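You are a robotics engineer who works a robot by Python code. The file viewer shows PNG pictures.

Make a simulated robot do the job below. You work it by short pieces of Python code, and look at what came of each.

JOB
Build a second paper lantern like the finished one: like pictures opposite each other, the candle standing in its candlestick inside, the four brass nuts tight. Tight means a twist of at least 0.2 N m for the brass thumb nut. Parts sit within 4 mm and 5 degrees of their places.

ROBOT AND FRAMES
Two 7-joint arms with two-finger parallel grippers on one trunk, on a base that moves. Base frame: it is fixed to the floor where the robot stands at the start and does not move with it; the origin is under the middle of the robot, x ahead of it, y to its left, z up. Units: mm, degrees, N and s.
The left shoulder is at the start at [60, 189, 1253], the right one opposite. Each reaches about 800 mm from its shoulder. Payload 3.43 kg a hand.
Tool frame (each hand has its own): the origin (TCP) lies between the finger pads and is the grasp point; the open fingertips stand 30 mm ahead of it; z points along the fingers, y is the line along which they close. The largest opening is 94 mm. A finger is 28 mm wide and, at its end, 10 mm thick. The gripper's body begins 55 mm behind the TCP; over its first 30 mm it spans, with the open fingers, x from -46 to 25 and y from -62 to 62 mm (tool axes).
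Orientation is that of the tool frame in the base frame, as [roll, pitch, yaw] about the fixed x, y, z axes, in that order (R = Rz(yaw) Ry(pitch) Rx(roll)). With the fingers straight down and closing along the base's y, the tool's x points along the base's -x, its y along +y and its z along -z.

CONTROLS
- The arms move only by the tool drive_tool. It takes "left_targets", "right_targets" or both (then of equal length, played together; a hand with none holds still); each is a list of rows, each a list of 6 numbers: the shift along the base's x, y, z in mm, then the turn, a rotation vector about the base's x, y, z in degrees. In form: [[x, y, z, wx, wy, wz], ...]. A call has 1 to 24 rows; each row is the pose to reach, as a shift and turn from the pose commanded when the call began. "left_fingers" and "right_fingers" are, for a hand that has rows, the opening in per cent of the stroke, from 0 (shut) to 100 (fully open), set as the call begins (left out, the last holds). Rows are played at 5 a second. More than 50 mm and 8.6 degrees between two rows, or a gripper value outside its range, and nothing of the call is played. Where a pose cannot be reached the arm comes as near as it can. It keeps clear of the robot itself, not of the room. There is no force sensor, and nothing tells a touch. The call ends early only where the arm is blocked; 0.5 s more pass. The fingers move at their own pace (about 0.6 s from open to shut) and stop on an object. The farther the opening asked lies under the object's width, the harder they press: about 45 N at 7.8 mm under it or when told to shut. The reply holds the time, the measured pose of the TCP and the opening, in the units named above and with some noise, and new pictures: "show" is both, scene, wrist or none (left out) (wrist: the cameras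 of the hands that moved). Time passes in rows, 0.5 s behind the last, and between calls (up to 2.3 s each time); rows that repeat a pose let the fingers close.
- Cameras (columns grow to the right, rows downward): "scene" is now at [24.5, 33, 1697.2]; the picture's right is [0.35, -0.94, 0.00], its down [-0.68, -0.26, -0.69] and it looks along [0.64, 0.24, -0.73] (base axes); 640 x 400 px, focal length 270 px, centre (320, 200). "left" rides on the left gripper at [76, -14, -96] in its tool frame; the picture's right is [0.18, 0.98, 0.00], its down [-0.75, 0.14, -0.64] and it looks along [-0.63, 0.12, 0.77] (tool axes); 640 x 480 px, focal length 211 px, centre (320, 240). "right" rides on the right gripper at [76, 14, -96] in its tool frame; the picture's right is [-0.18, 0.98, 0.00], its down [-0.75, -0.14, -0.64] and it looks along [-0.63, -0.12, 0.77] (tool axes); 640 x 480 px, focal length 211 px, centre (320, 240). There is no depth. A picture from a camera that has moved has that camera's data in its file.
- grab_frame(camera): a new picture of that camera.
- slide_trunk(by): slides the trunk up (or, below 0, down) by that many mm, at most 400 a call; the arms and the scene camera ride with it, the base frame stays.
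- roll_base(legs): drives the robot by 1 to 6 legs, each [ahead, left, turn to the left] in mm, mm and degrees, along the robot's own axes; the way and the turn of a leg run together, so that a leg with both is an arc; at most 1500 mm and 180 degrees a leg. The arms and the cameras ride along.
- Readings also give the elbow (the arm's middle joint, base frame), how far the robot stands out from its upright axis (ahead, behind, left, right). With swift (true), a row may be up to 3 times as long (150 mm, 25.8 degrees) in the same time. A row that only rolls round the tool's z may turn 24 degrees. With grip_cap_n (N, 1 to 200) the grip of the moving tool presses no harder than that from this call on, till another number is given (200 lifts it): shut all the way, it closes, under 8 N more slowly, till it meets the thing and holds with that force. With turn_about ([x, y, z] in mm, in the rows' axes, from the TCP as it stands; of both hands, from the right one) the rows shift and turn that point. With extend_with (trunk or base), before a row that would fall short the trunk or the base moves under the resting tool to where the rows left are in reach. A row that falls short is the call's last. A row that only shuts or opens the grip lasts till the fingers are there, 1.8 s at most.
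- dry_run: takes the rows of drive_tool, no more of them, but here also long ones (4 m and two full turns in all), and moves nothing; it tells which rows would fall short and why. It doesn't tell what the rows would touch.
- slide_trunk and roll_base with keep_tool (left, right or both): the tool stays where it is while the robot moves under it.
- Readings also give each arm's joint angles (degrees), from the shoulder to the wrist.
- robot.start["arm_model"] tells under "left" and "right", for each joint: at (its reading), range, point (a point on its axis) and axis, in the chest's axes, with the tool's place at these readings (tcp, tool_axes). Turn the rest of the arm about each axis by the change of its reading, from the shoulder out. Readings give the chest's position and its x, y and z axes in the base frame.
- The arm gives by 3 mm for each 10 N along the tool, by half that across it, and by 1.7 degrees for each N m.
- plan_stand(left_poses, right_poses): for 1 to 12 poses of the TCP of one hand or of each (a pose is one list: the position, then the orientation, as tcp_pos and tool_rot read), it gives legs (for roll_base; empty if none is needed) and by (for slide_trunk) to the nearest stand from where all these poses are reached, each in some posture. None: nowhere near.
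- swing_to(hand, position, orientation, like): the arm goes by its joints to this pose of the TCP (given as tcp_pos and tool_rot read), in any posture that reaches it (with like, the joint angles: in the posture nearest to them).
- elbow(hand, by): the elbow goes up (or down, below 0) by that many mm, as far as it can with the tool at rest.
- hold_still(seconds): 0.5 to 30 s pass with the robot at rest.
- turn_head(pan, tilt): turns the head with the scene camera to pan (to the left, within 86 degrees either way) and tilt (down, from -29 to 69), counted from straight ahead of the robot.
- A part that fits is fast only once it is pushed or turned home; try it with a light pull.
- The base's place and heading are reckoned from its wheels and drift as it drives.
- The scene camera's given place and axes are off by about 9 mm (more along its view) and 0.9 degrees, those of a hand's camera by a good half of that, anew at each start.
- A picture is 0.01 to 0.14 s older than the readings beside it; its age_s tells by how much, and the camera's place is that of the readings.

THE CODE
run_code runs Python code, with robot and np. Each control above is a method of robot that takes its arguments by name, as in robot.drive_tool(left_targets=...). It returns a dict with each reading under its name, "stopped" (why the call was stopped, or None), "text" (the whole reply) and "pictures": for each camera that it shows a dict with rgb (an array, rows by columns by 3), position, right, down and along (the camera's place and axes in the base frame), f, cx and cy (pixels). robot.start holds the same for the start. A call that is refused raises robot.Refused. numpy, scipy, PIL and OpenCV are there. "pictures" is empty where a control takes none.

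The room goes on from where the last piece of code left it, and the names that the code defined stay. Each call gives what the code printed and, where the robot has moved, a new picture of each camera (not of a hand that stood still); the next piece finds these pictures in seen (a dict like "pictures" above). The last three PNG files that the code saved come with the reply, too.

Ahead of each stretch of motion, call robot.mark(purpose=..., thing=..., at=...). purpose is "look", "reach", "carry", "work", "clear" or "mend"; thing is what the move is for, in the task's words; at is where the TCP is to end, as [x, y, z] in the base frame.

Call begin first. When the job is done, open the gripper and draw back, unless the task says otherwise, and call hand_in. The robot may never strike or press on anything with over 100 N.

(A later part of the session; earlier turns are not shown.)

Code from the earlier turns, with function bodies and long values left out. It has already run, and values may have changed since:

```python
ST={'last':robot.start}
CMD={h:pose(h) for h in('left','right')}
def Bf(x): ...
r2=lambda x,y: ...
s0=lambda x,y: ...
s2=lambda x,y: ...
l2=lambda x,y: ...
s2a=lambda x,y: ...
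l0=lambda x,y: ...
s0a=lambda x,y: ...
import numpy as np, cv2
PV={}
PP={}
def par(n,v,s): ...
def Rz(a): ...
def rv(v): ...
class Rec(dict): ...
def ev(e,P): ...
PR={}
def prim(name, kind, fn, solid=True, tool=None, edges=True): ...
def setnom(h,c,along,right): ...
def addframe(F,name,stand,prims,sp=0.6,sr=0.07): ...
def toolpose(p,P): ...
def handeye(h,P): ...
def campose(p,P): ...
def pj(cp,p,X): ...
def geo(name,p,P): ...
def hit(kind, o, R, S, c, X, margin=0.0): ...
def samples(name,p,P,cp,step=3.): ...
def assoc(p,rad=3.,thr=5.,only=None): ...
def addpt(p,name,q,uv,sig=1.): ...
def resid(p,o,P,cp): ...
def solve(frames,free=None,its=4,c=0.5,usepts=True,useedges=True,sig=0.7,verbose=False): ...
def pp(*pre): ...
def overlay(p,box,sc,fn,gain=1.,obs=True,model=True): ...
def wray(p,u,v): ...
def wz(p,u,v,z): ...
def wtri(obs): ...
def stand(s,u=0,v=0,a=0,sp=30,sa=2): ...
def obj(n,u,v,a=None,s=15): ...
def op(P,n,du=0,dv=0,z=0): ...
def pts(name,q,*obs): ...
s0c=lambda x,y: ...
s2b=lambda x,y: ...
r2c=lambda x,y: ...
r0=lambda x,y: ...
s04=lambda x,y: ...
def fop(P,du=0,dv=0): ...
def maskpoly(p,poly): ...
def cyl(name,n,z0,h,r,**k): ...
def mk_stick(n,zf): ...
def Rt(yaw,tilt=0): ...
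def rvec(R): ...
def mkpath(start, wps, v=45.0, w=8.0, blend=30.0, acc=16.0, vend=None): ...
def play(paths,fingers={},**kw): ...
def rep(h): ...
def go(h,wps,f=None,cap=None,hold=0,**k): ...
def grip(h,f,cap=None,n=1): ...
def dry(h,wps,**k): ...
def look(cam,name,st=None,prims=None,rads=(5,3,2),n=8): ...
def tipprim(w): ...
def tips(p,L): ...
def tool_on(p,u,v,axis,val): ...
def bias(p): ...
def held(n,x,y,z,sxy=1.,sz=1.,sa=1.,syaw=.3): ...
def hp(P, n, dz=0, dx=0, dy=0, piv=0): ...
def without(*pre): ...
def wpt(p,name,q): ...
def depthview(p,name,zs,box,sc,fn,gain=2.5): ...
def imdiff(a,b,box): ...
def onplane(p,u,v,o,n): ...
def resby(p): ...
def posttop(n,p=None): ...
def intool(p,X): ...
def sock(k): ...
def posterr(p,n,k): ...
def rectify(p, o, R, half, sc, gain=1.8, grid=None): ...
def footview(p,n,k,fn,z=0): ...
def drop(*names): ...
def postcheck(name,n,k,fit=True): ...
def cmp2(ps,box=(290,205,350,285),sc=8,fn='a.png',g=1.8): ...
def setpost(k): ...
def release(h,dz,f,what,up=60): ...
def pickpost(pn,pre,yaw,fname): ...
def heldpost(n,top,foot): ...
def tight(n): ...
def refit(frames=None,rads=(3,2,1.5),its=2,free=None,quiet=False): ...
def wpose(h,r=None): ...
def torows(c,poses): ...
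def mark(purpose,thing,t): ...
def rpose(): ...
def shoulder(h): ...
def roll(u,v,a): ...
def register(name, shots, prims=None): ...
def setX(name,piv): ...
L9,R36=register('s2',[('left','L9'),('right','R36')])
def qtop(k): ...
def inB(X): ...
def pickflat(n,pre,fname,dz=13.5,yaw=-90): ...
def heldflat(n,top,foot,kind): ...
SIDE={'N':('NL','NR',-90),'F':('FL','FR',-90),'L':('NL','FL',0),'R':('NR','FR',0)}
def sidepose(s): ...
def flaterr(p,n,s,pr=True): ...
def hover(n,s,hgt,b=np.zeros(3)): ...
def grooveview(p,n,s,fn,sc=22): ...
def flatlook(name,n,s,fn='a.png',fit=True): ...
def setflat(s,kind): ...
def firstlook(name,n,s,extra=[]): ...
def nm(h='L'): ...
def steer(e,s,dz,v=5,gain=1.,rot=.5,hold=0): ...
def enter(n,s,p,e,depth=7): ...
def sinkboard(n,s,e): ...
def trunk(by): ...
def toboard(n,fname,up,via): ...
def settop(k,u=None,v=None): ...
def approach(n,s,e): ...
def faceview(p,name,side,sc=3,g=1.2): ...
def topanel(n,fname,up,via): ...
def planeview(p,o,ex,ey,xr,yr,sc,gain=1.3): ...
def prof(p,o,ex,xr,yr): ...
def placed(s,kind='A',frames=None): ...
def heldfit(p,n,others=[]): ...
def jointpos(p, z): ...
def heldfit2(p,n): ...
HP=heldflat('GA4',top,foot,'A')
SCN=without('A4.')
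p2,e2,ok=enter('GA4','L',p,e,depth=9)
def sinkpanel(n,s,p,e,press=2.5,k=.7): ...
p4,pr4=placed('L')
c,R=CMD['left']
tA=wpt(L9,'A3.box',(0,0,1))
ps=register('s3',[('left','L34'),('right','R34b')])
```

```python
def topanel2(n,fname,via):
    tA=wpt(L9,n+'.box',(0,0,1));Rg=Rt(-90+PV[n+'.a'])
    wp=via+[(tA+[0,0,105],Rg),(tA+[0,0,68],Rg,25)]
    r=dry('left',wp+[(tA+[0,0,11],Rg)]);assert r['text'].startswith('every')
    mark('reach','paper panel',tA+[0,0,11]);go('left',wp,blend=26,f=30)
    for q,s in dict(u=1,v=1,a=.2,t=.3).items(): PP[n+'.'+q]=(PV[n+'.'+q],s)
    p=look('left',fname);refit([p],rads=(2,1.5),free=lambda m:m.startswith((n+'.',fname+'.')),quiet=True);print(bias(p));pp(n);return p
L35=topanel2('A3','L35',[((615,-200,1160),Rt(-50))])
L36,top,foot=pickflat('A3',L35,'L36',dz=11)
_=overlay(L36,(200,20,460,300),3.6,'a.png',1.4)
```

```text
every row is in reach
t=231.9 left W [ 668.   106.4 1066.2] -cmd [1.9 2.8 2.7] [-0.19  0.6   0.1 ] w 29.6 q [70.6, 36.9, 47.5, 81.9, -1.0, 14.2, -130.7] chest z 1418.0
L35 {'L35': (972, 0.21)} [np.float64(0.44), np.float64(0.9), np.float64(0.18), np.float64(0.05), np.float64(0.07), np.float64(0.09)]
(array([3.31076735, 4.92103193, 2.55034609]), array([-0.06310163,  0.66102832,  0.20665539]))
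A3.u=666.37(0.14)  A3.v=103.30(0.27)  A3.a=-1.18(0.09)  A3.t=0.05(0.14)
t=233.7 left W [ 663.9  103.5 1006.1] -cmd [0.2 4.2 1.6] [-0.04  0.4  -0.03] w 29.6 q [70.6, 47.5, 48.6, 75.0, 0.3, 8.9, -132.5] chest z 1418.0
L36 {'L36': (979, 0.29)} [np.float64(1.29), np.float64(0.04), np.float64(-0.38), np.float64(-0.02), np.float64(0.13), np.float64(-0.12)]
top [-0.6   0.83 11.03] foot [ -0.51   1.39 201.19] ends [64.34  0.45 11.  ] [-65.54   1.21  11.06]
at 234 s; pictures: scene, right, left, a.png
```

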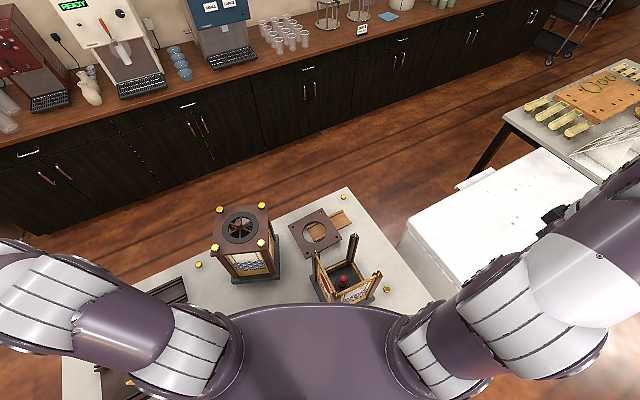

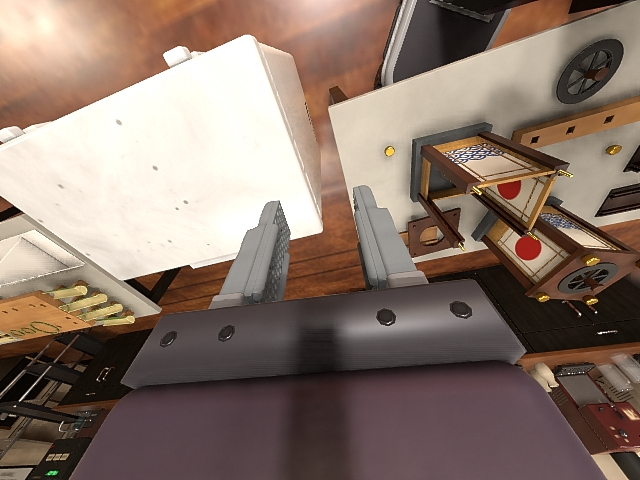

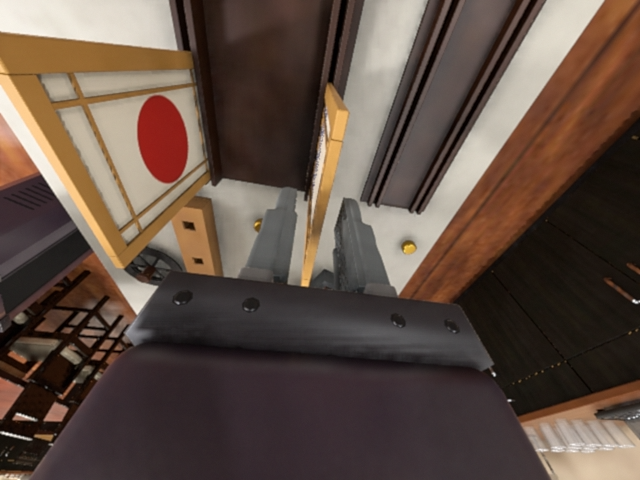

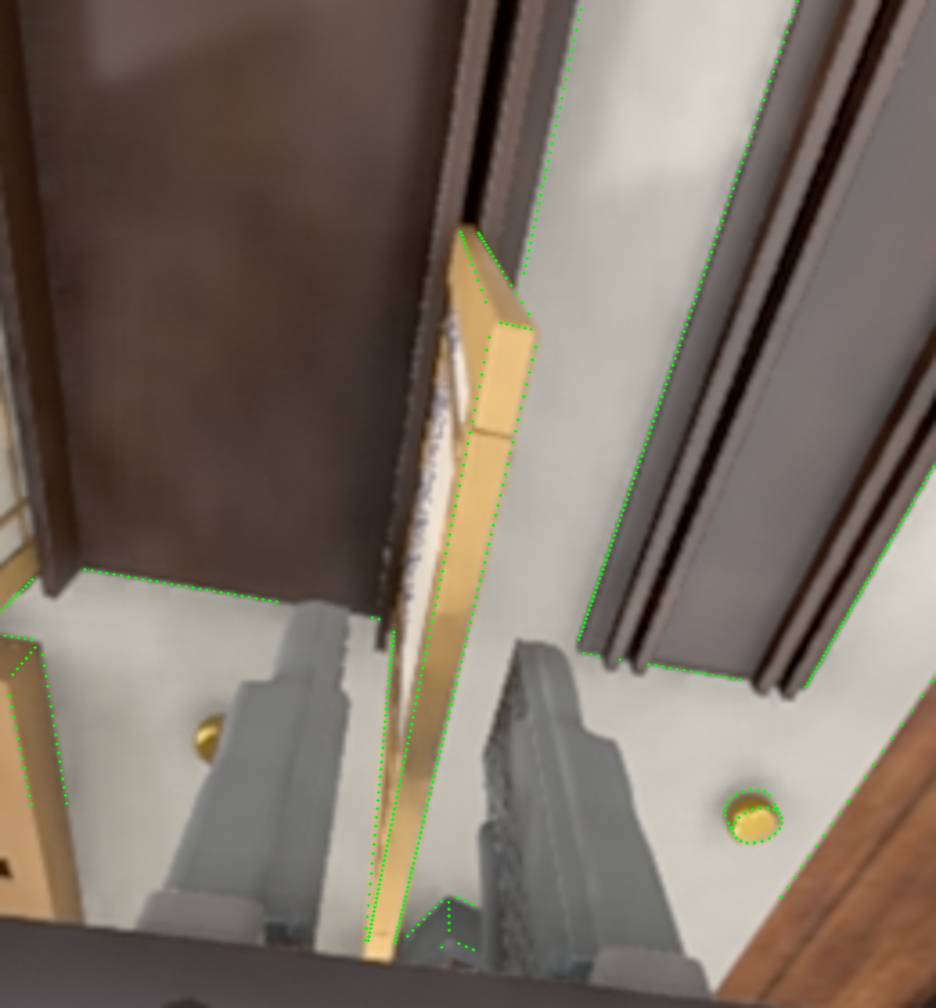

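```python
def carrypanel(n,pre,s,via,b,fname):
    global HP,SCN
    g='G'+n;HP=heldflat(g,top,foot+[0,0,5],'A');SCN=without(n+'.')
    tp,Rp=hover(g,s,25,np.array(b));print(tp);c,Rc=CMD['left']
    wp=[(c+[0,0,42],Rc,12)]+via+[(tp+[0,0,17],Rp),(tp,Rp,14)]
    r=dry('left',wp,blend=40);assert r['text'].startswith('every')
    grip('left',0,n=2);G=look('left','G'+fname,prims=SCN,rads=(2,1.5));drop('G'+fname)
    mark('carry','paper panel',tp+[0,0,-215]);go('left',wp,blend=40)
    p=look('left',fname+'x',prims=SCN+HP);drop(fname+'x');j0,j1=jointpos(G,top[2]),jointpos(p,top[2]);slip=(96+top[2])*((76-j0)/(76-j1)-1);print('slip',j0,j1,slip)
    par(g+'.z',foot[2]+float(np.clip(slip,0,6))+.5,.6);PP[g+'.y']=(0,.12)
    return firstlook(fname,g,s)
c,Rc=CMD['left']
L37,e=carrypanel('A3',L36,'F',[(c+[0,0,230],Rc),((625,-90,1305),Rt(-92)),((590,-330,1318),Rt(-94))],[0,3.2,.3],'L37')
```

```text
[ 558.9663847  -501.73117346 1297.22435047]
every row is in reach
t=234.5 left W [ 664.5  103.7 1006.4] -cmd [0.8 4.3 1.9] [-0.04  0.4  -0.03] w 4.7 q [70.6, 47.5, 48.5, 74.9, 0.4, 9.1, -132.5] chest z 1418.0
GL37 {'GL37': (872, 0.25)} [np.float64(1.4), np.float64(-0.07), np.float64(-0.35), np.float64(-0.02), np.float64(0.15), np.float64(-0.09)]
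t=241.2 left W [ 559.2 -497.4 1299.5] -cmd [0.2 4.3 2.3] [0.15 0.29 0.01] w 4.7 q [-36.8, 22.3, 16.6, 95.4, 0.4, 45.9, -28.0] chest z 1420.4
L37x {'L37x': (1202, 0.24)} [np.float64(0.33), np.float64(0.41), np.float64(0.51), np.float64(-0.04), np.float64(-0.01), np.float64(0.11)]
slip 51.75 52.3 2.4838185654008256
L37 {'L37': (1205, 0.24)} [np.float64(0.33), np.float64(0.41), np.float64(0.51), np.float64(-0.04), np.float64(-0.01), np.float64(0.11)]
L37r {'L37r': (1244, 0.15)} [np.float64(0.17), np.float64(0.82), np.float64(-0.23), np.float64(-0.01), np.float64(-0.06), np.float64(-0.03)]
{'L37': (1180, 0.22), 'L37r': (1244, 0.14)}
GA3.x=-0.69(0.15)  GA3.y=-0.08(0.09)  GA3.z=204.39(0.54)  GA3.rx=0.01(0.04)  GA3.ry=-0.08(0.13)  GA3.rz=-0.04(0.11)
bias [0.72 5.07 2.67] [0.16 0.3  0.13]
{'FL': array([70.04, 70.4 ]), 'NL': array([-69.69,  69.78]), 'NR': array([-70.  , -69.61]), 'FR': array([ 70.61, -70.31])}
ends off (along, across, height): near [ 2.05 -0.89 29.18] far [ 2.05 -0.55 29.17] lean along/across [-0.03  0.32] span 140.7
at 241 s; pictures: scene, left, a.png, b.png
```

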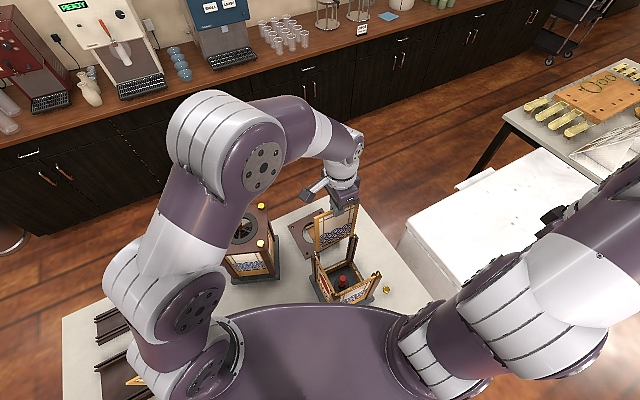

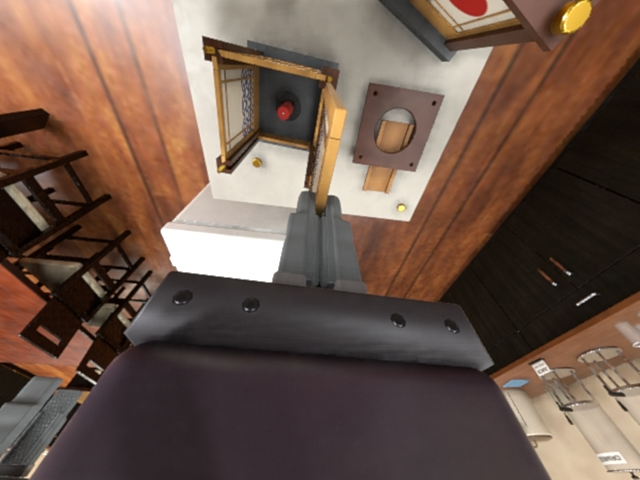

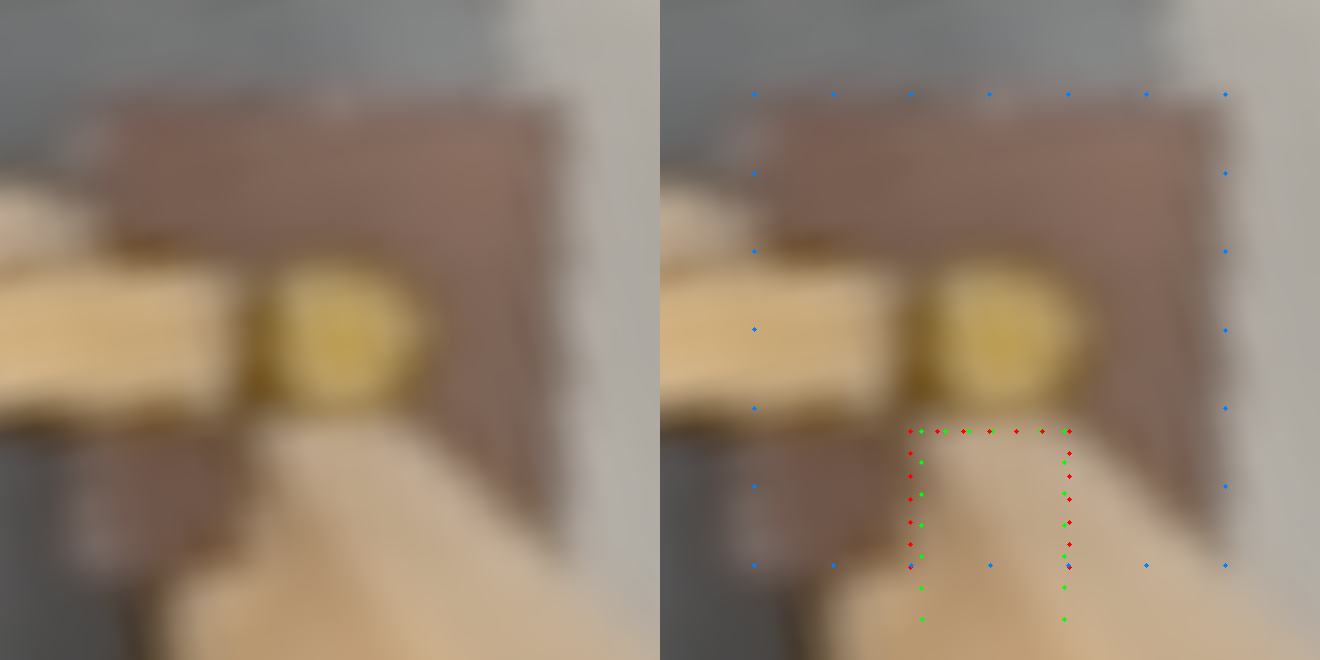

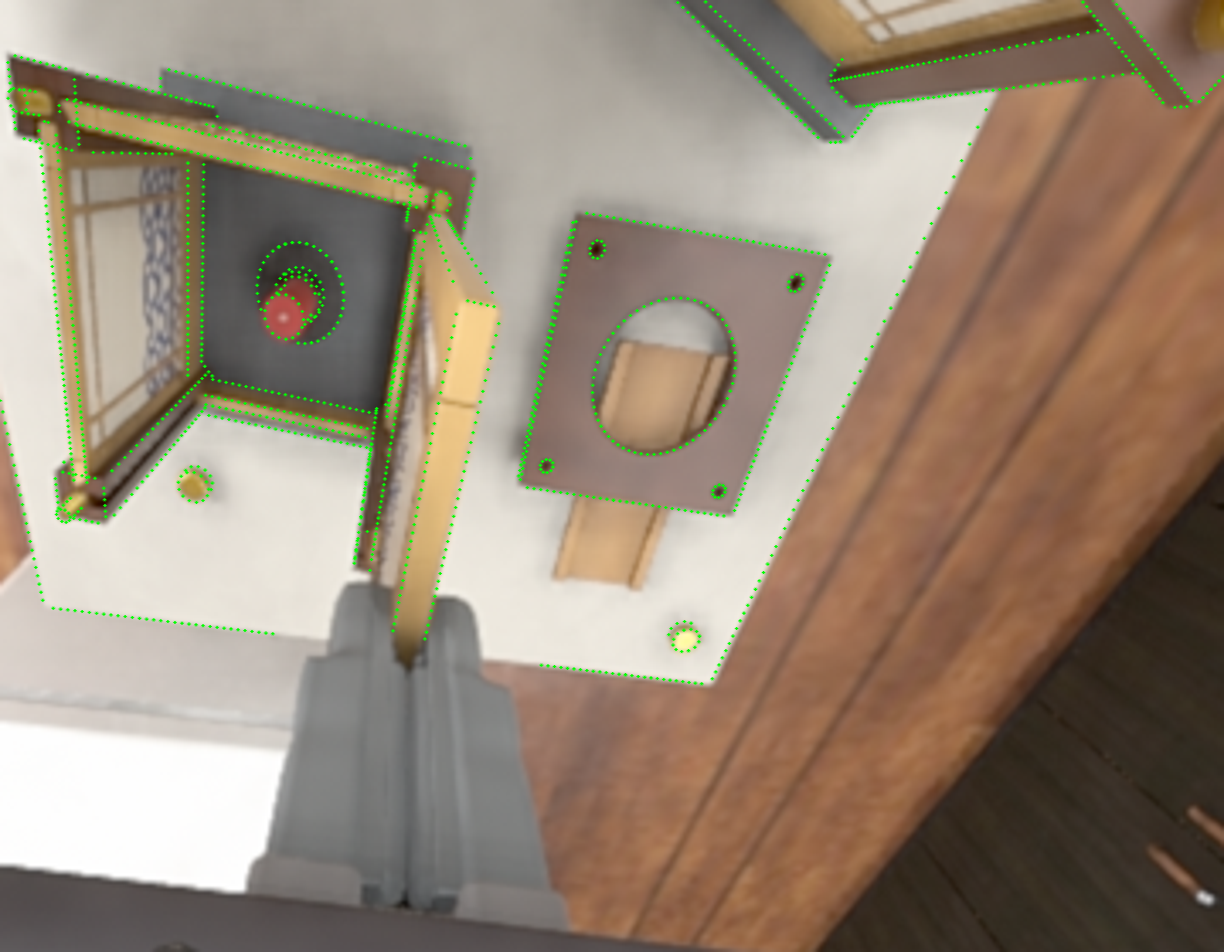

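```python
def approach(n,s,e):
    steer(e,s,-(e[:,2].min()-3.8),v=7,gain=.8);p,e=flatlook(nm(),n,s)
    if np.abs(e[:,1]).max()>1.1 or np.abs(e[:,0]).max()>1.2:
        steer(e,s,-max(e[:,2].min()-2.2,0.1),v=2,gain=.55);p,e=flatlook(nm(),n,s)
    return p,e
p,e=approach('GA3','F',e)
_=overlay(p,(260,30,440,230),5,'b.png',1.5)
```

```text
t=242.8 left W [ 561.4 -499.8 1273.8] -cmd [1.9 3.6 1.9] [0.25 0.28 0.08] w 4.7 q [-36.8, 24.9, 18.2, 94.9, 0.4, 42.3, -28.1] chest z 1420.4
L124 {'L124': (1213, 0.25)} [np.float64(-0.35), np.float64(0.23), np.float64(0.31), np.float64(-0.04), np.float64(0.01), np.float64(0.04)]
bias [1.79 4.5  1.89] [0.22 0.36 0.21]
ends off (along, across, height): near [0.11 0.39 3.09] far [0.11 0.9  2.95] lean along/across [-0.08  0.39] span 140.74
at 243 s; pictures: scene, left, a.png, b.png
```

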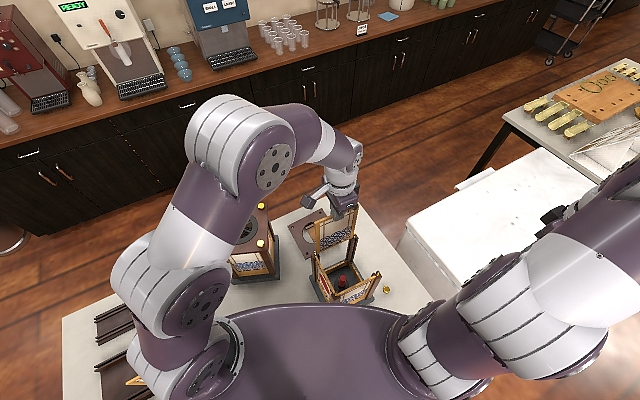

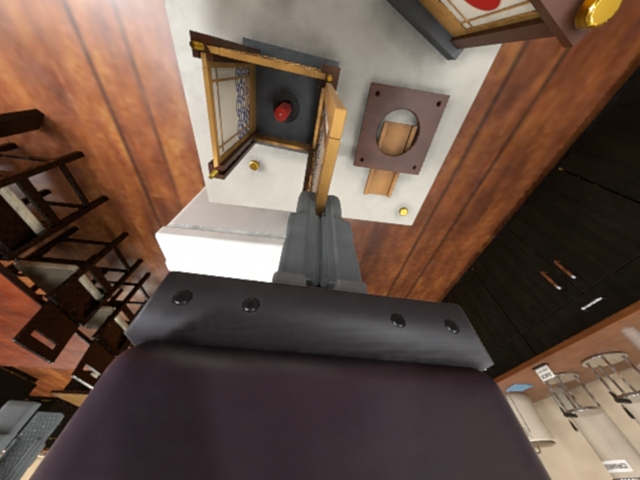

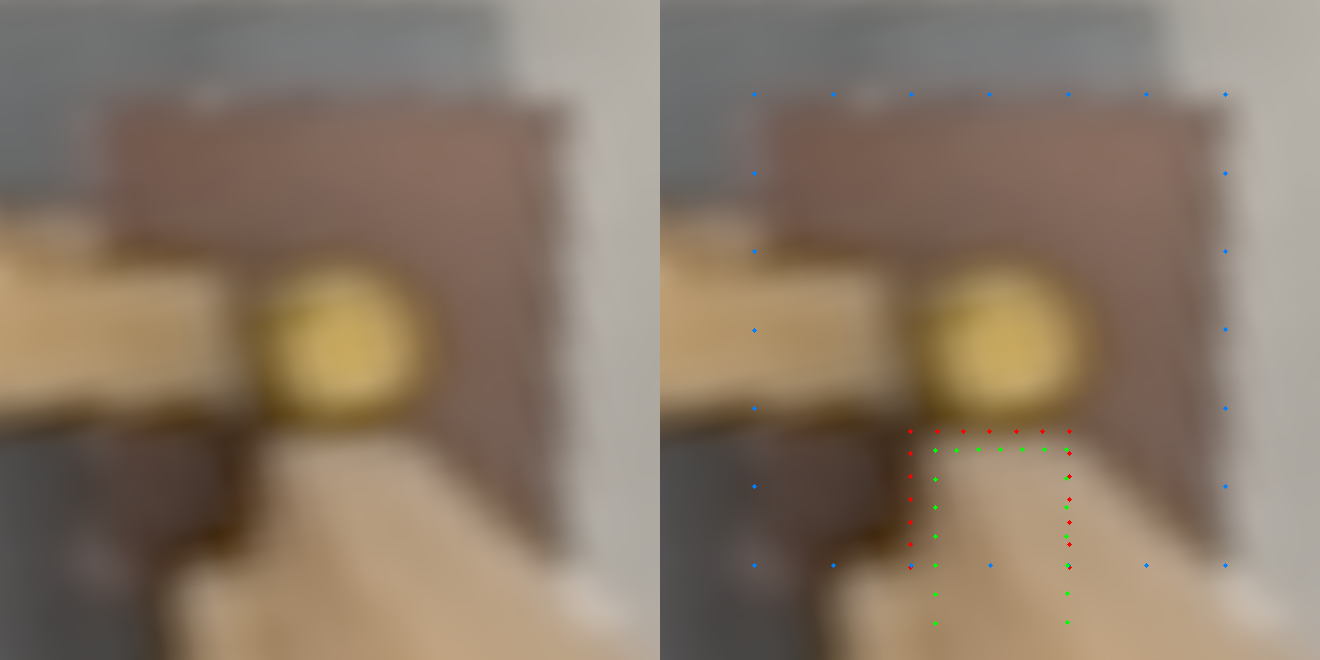

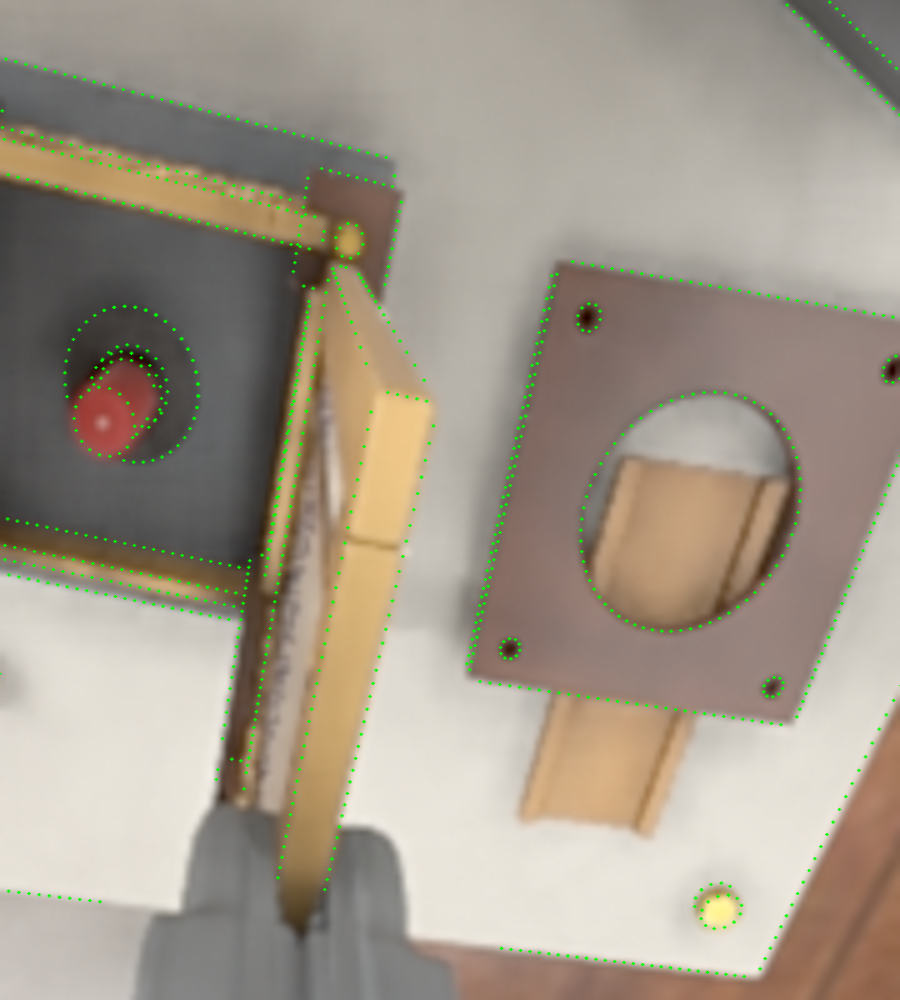

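```python
p2,e2,ok=enter('GA3','F',p,e,depth=8);print(ok)
if ok and np.abs(e2[:,:2]).max()<1.3:
    p3=sinkpanel('GA3','F',p2,e2,press=1.8)
```

```text
t=244.1 left W [ 561.2 -500.2 1263.3] -cmd [2.3 3.3 2.4] [0.25 0.28 0.19] w 4.7 q [-36.9, 25.6, 18.9, 94.9, 0.4, 40.8, -28.0] chest z 1420.4
L125 {'L125': (1245, 0.24)} [np.float64(-0.29), np.float64(0.7), np.float64(0.83), np.float64(-0.04), np.float64(0.01), np.float64(0.09)]
bias [1.59 4.7  3.3 ] [0.21 0.35 0.33]
ends off (along, across, height): near [ 0.2  -0.14 -6.46] far [ 0.2   0.29 -6.57] lean along/across [-0.07  0.38] span 140.69
z lag 1.41 slip x,z,ry [np.float64(-0.04), np.float64(0.16), np.float64(0.03)]
True
t=246.7 left W [ 559.2 -499.1 1079.8] -cmd [1.2 4.2 4.3] [ 0.2   0.25 -0.21] w 4.7 q [-37.2, 48.9, 27.6, 83.9, -0.2, 19.6, -27.8] chest z 1420.5
L126 {'L126': (1567, 0.3)} [np.float64(-0.2), np.float64(0.45), np.float64(0.18), np.float64(-0.01), np.float64(-0.04), np.float64(0.06)]
bias [1.35 5.1  4.4 ] [ 0.18  0.18 -0.17]
top of panel vs post tops [-0.72, -0.69]
ends off (along, across, height): near [   0.42    0.71 -190.88] far [ 4.3000e-01  1.0000e-02 -1.9085e+02] lean along/across [-0.01 -0.06] span 140.69
at 247 s; pictures: scene, left, a.png, b.png
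```

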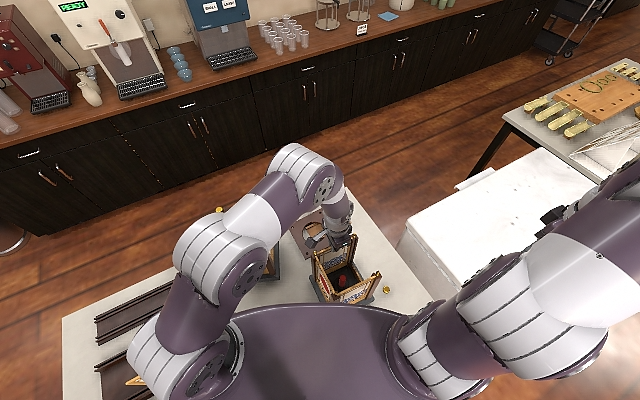

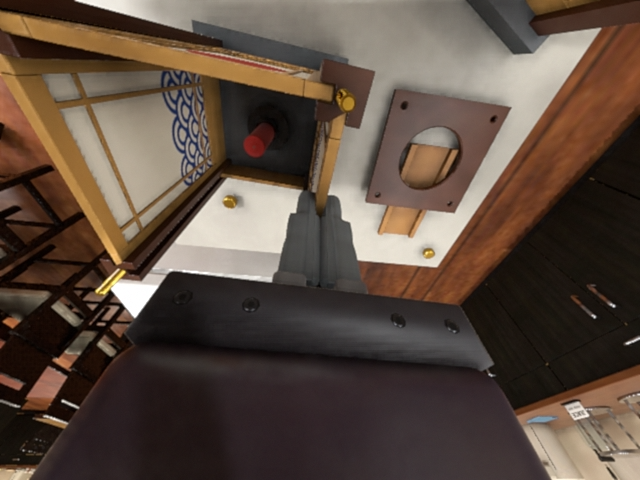

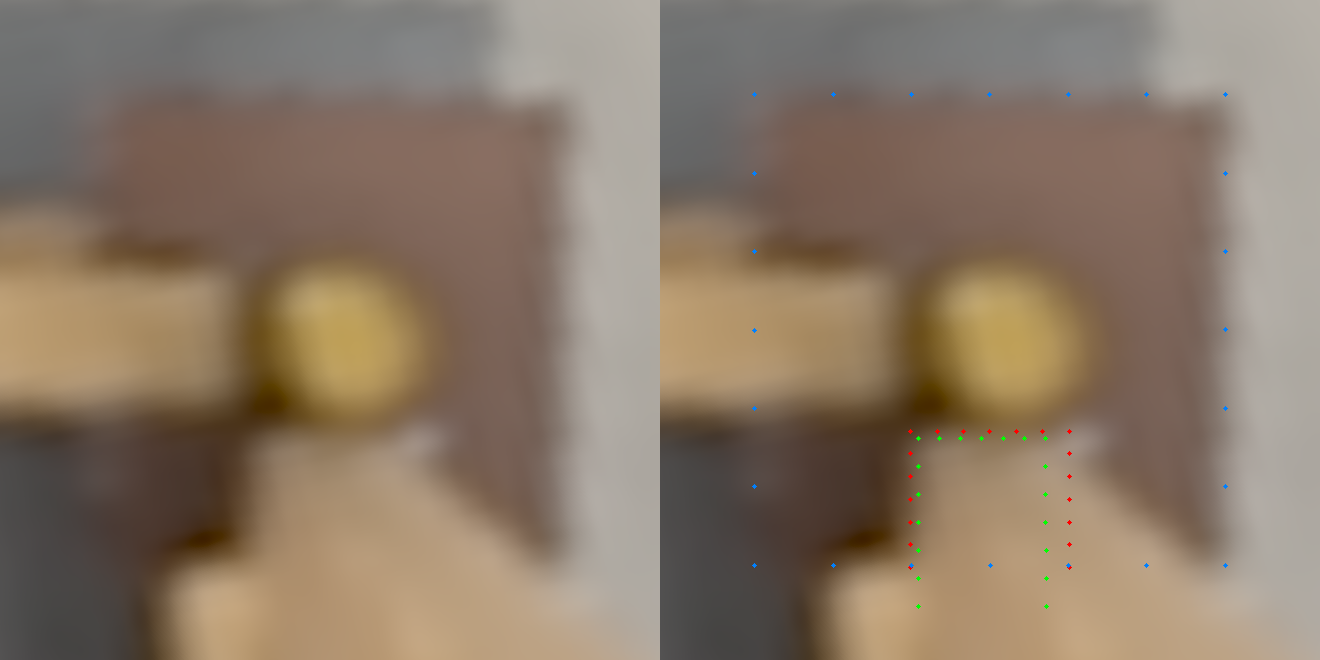

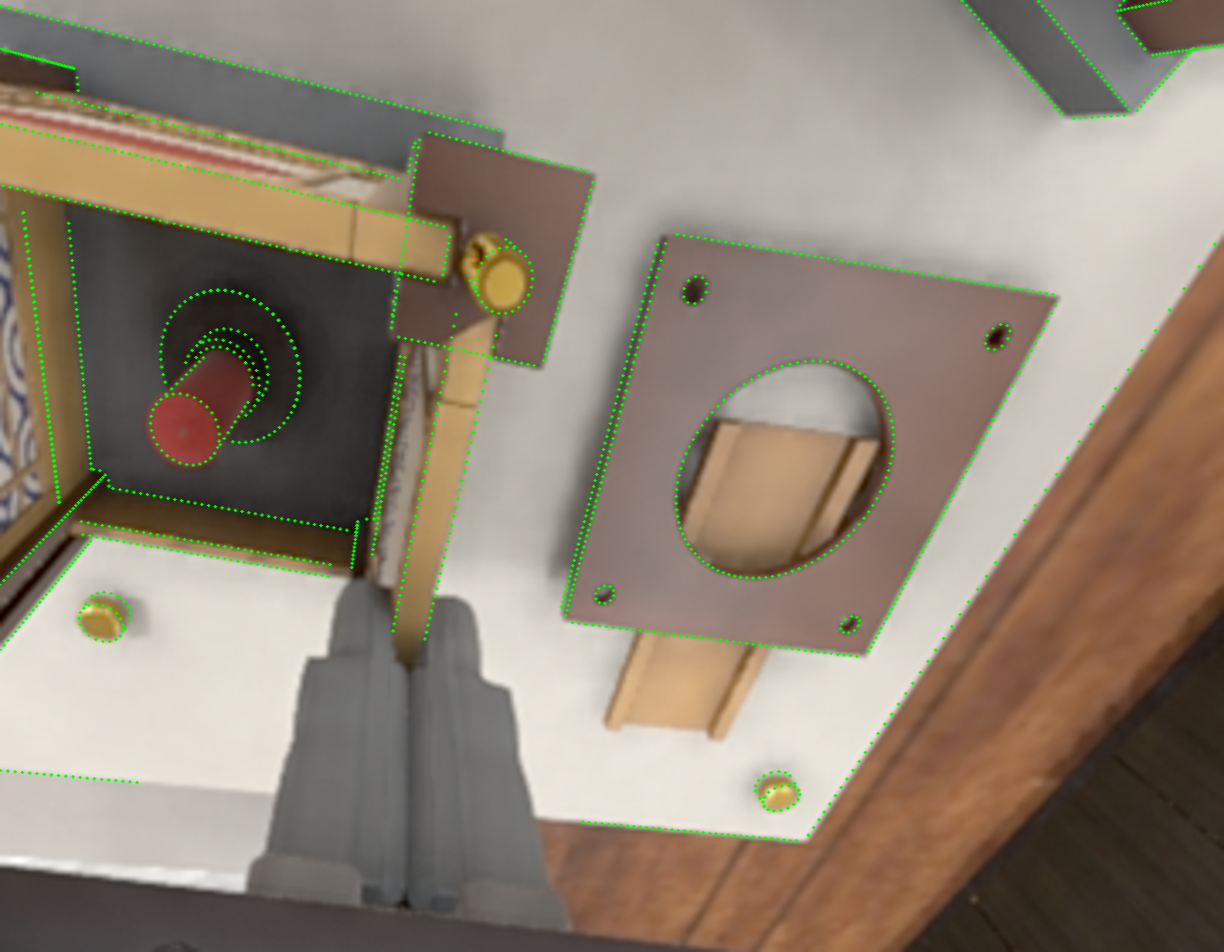

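```python
c,R=CMD['left'];mark('clear','paper panel',c+[0,0,70])
grip('left',30,n=2)
p4,pr4=placed('F');PR['ZAF.box']['wt']=.3;LF4=p4
L38=topanel2('A1','L38',[(np.r_[c[:2],1150],R,35),((612,-190,1160),Rt(-92)),((575,0,1140),Rt(-91))])
L39,top,foot=pickflat('A1',L38,'L39',dz=11)
_=overlay(L39,(200,20,460,300),3.6,'a.png',1.4)
```

```text
t=247.6 left W [ 558.  -499.  1076.4] -cmd [-0.   4.3  0.9] [ 0.2   0.25 -0.21] w 29.9 q [-37.2, 49.1, 27.7, 83.7, -0.2, 19.5, -27.7] chest z 1420.4
L127 {'L127': (1621, 0.31)} [np.float64(1.48), np.float64(0.53), np.float64(1.07), np.float64(-0.02), np.float64(-0.12), np.float64(0.03)]
L128 {'L128': (1184, 0.15)} [np.float64(0.35), np.float64(0.74), np.float64(-0.07), np.float64(-0.02), np.float64(-0.05), np.float64(-0.03)]
ZAF.a=0.00(0.70)  ZAF.c=0.44(0.12)  ZAF.z=-0.37(0.54)
bias [1.12 5.34 2.54] [ 0.2   0.17 -0.17]
every row is in reach
t=252.7 left W [ 525.7  107.9 1065.1] -cmd [-0.6  1.3  1.6] [ 0.11  0.5  -0.04] w 29.9 q [91.1, 25.0, 59.3, 95.6, -43.2, 0.7, -109.3] chest z 1415.2
L38 {'L38': (517, 0.38)} [np.float64(0.63), np.float64(0.12), np.float64(2.84), np.float64(0.12), np.float64(-0.02), np.float64(0.03)]
(array([-0.60463971,  2.18792742,  4.25115874]), array([ 0.14155257,  0.42811919, -0.0738728 ]))
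A1.u=525.53(0.22)  A1.v=106.43(0.36)  A1.a=-1.20(0.10)  A1.t=-0.25(0.14)
t=253.9 left W [ 526.3  107.4 1005.3] -cmd [0.3 2.7 2.2] [-0.12  0.16 -0.27] w 29.9 q [91.5, 31.4, 71.9, 77.0, -44.5, -0.2, -108.5] chest z 1415.2
L39 {'L39': (466, 0.2)} [np.float64(-0.8), np.float64(0.44), np.float64(2.75), np.float64(0.15), np.float64(-0.06), np.float64(0.1)]
top [-2.    0.28 12.44] foot [ -1.88   0.86 202.6 ] ends [62.94  0.2  12.4 ] [-66.94   0.36  12.48]
at 254 s; pictures: scene, left, a.png
```

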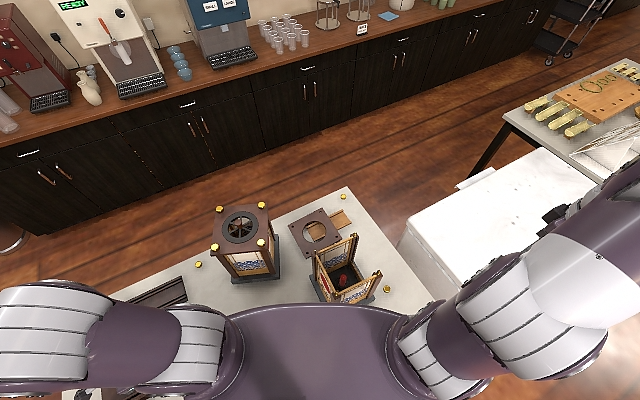

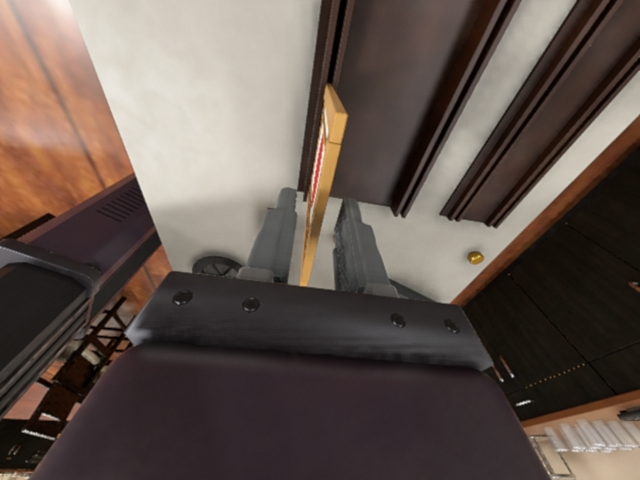

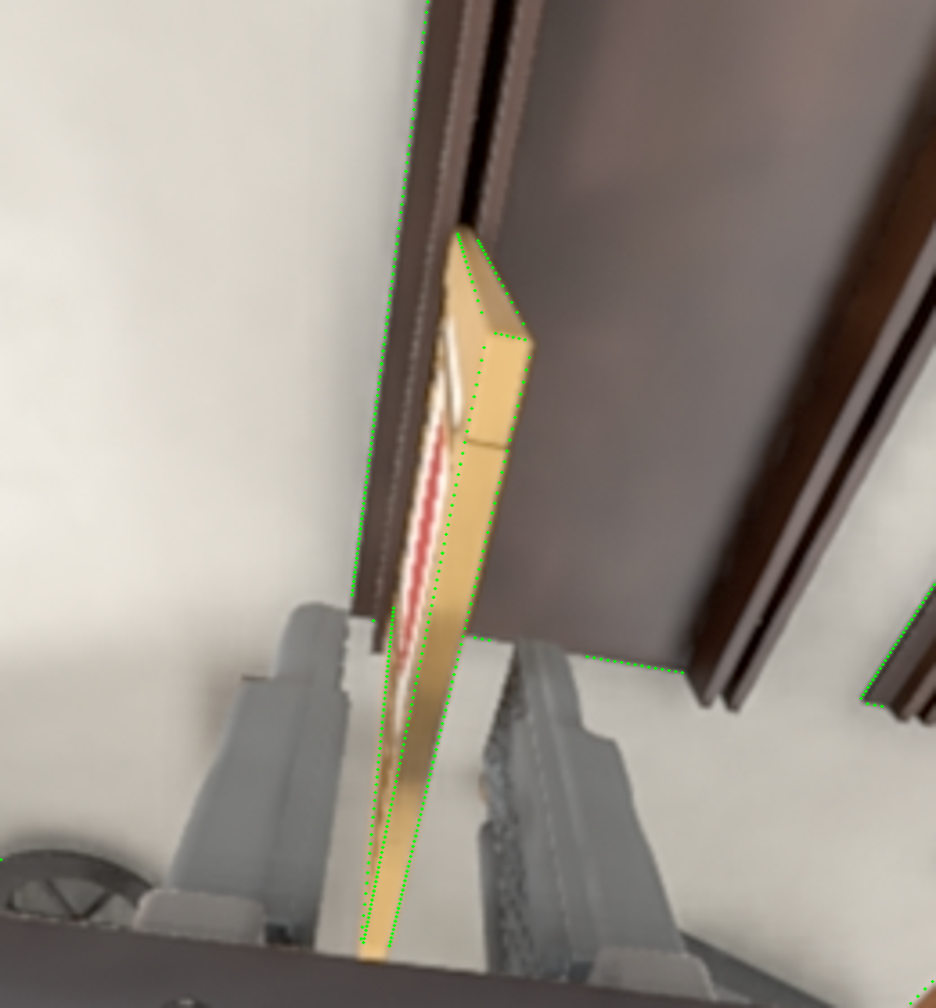

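```python
c,Rc=CMD['left']
L40,e=carrypanel('A1',L39,'R',[(c+[0,0,200],Rc),((590,-40,1290),Rt(-75)),((590,-260,1320),Rt(-40))],[.8,4.3,2.3],'L40')
```

```text
[ 480.6157896  -567.33680982 1296.60303968]
every row is in reach
t=254.7 left W [ 526.5  106.9 1005.8] -cmd [0.5 2.2 2.7] [-0.02  0.16 -0.27] w 4.7 q [91.5, 31.3, 71.8, 77.2, -44.5, -0.2, -108.5] chest z 1415.2
GL40 {'GL40': (417, 0.14)} [np.float64(-0.69), np.float64(0.47), np.float64(0.8), np.float64(0.01), np.float64(-0.02), np.float64(0.13)]
t=262.5 left W [ 481.5 -563.2 1298.9] -cmd [0.9 4.1 2.3] [-0.38  0.27 -0.1 ] w 4.7 q [-49.6, 32.5, 6.3, 90.8, 0.3, 50.0, 74.1] chest z 1413.9
L40x {'L40x': (1487, 0.27)} [np.float64(-0.18), np.float64(0.02), np.float64(-0.43), np.float64(0.1), np.float64(-0.04), np.float64(0.03)]
slip 49.9 49.65 -1.0288425047438363
L40 {'L40': (1488, 0.26)} [np.float64(-0.18), np.float64(0.02), np.float64(-0.43), np.float64(0.1), np.float64(-0.04), np.float64(0.03)]
L40r {'L40r': (1163, 0.16)} [np.float64(0.25), np.float64(0.57), np.float64(-0.28), np.float64(-0.03), np.float64(0.03), np.float64(-0.02)]
{'L40': (1426, 0.23), 'L40r': (1161, 0.15)}
GA1.x=-2.20(0.27)  GA1.y=0.02(0.09)  GA1.z=202.74(0.54)  GA1.rx=0.05(0.04)  GA1.ry=0.13(0.16)  GA1.rz=0.12(0.11)
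bias [0.46 5.55 1.88] [-0.24  0.17 -0.09]
{'FL': array([70.16, 70.69]), 'NL': array([-69.8 ,  69.87]), 'NR': array([-69.72, -69.92]), 'FR': array([ 70.35, -69.8 ])}
ends off (along, across, height): near [ 1.11  0.72 29.72] far [ 1.12 -0.52 29.15] lean along/across [-0.25  0.29] span 140.07
at 262 s; pictures: scene, left, a.png, b.png
```

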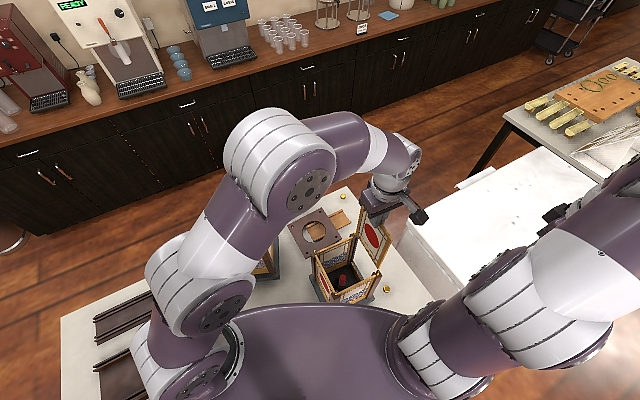

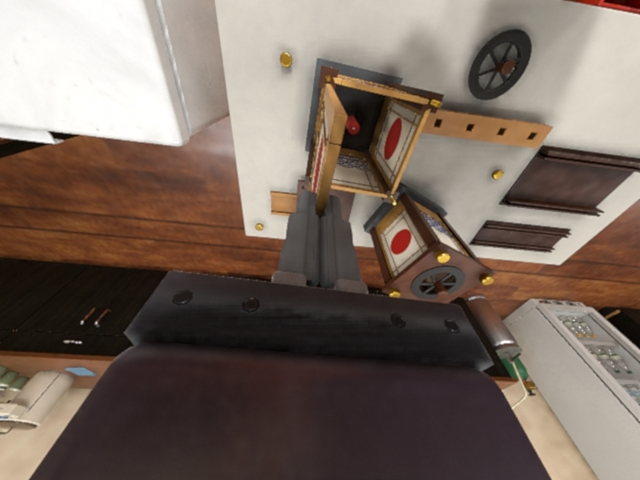

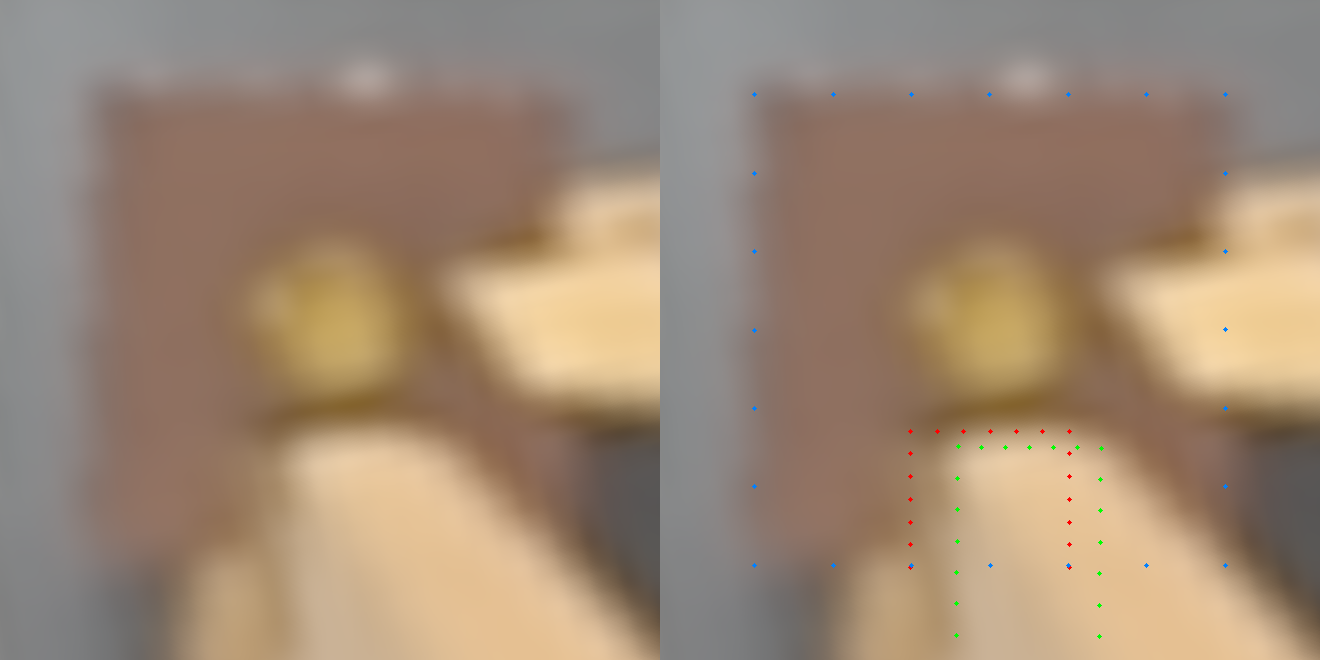

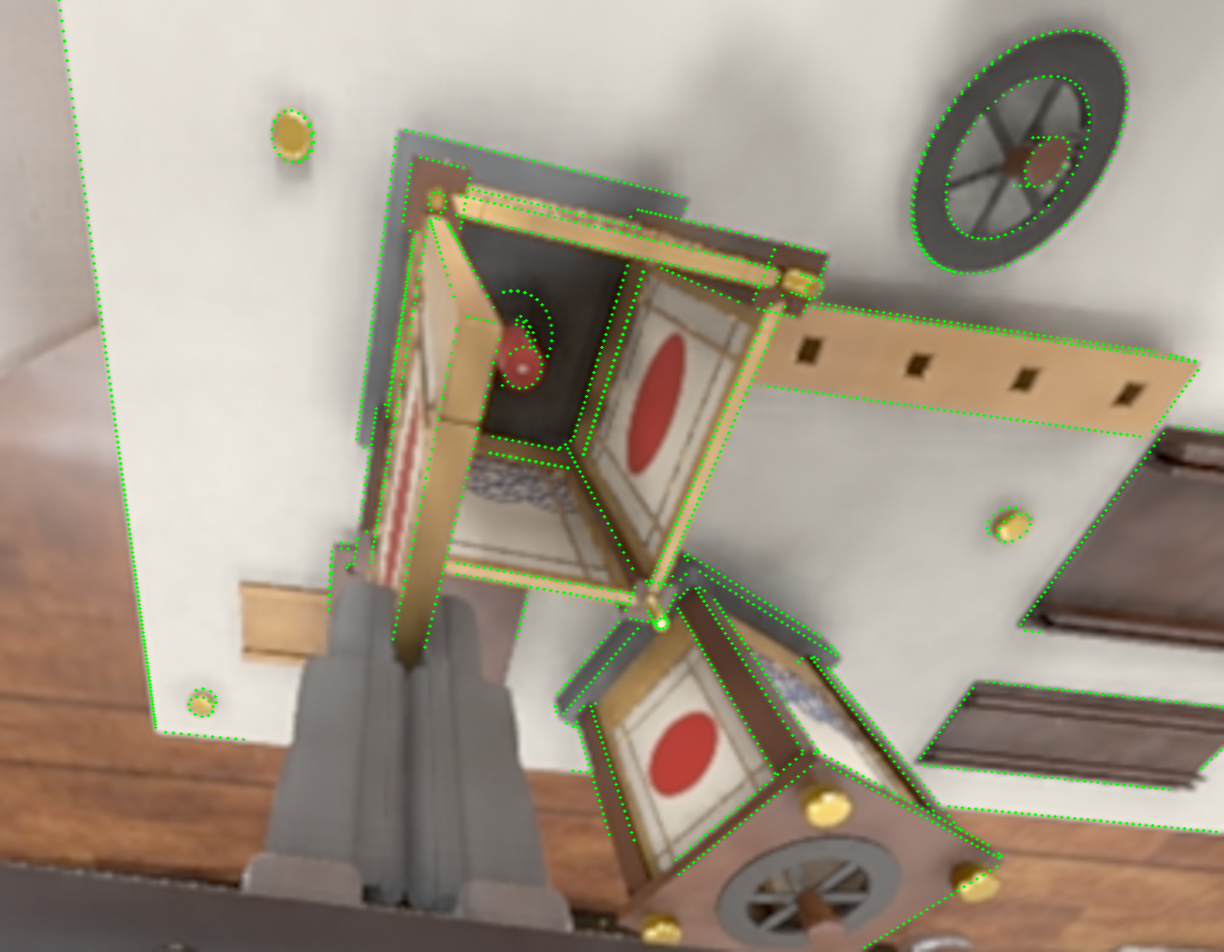

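```python
p,e=approach('GA1','R',e)
_=overlay(p,(260,30,440,230),5,'b.png',1.5)
```

```text
t=263.9 left W [ 481.9 -564.2 1273.7] -cmd [0.4 3.3 2.4] [-0.3   0.06  0.13] w 4.7 q [-49.5, 34.6, 7.8, 90.7, 0.3, 46.6, 74.5] chest z 1413.9
L129 {'L129': (1461, 0.23)} [np.float64(-0.93), np.float64(0.5), np.float64(0.29), np.float64(0.17), np.float64(0.05), np.float64(0.03)]
bias [0.02 4.25 2.19] [-0.15  0.16  0.14]
ends off (along, across, height): near [ 0.54 -0.98  4.68] far [ 0.54 -1.01  4.11] lean along/across [-0.25  0.2 ] span 140.06
at 264 s; pictures: scene, left, a.png, b.png
```

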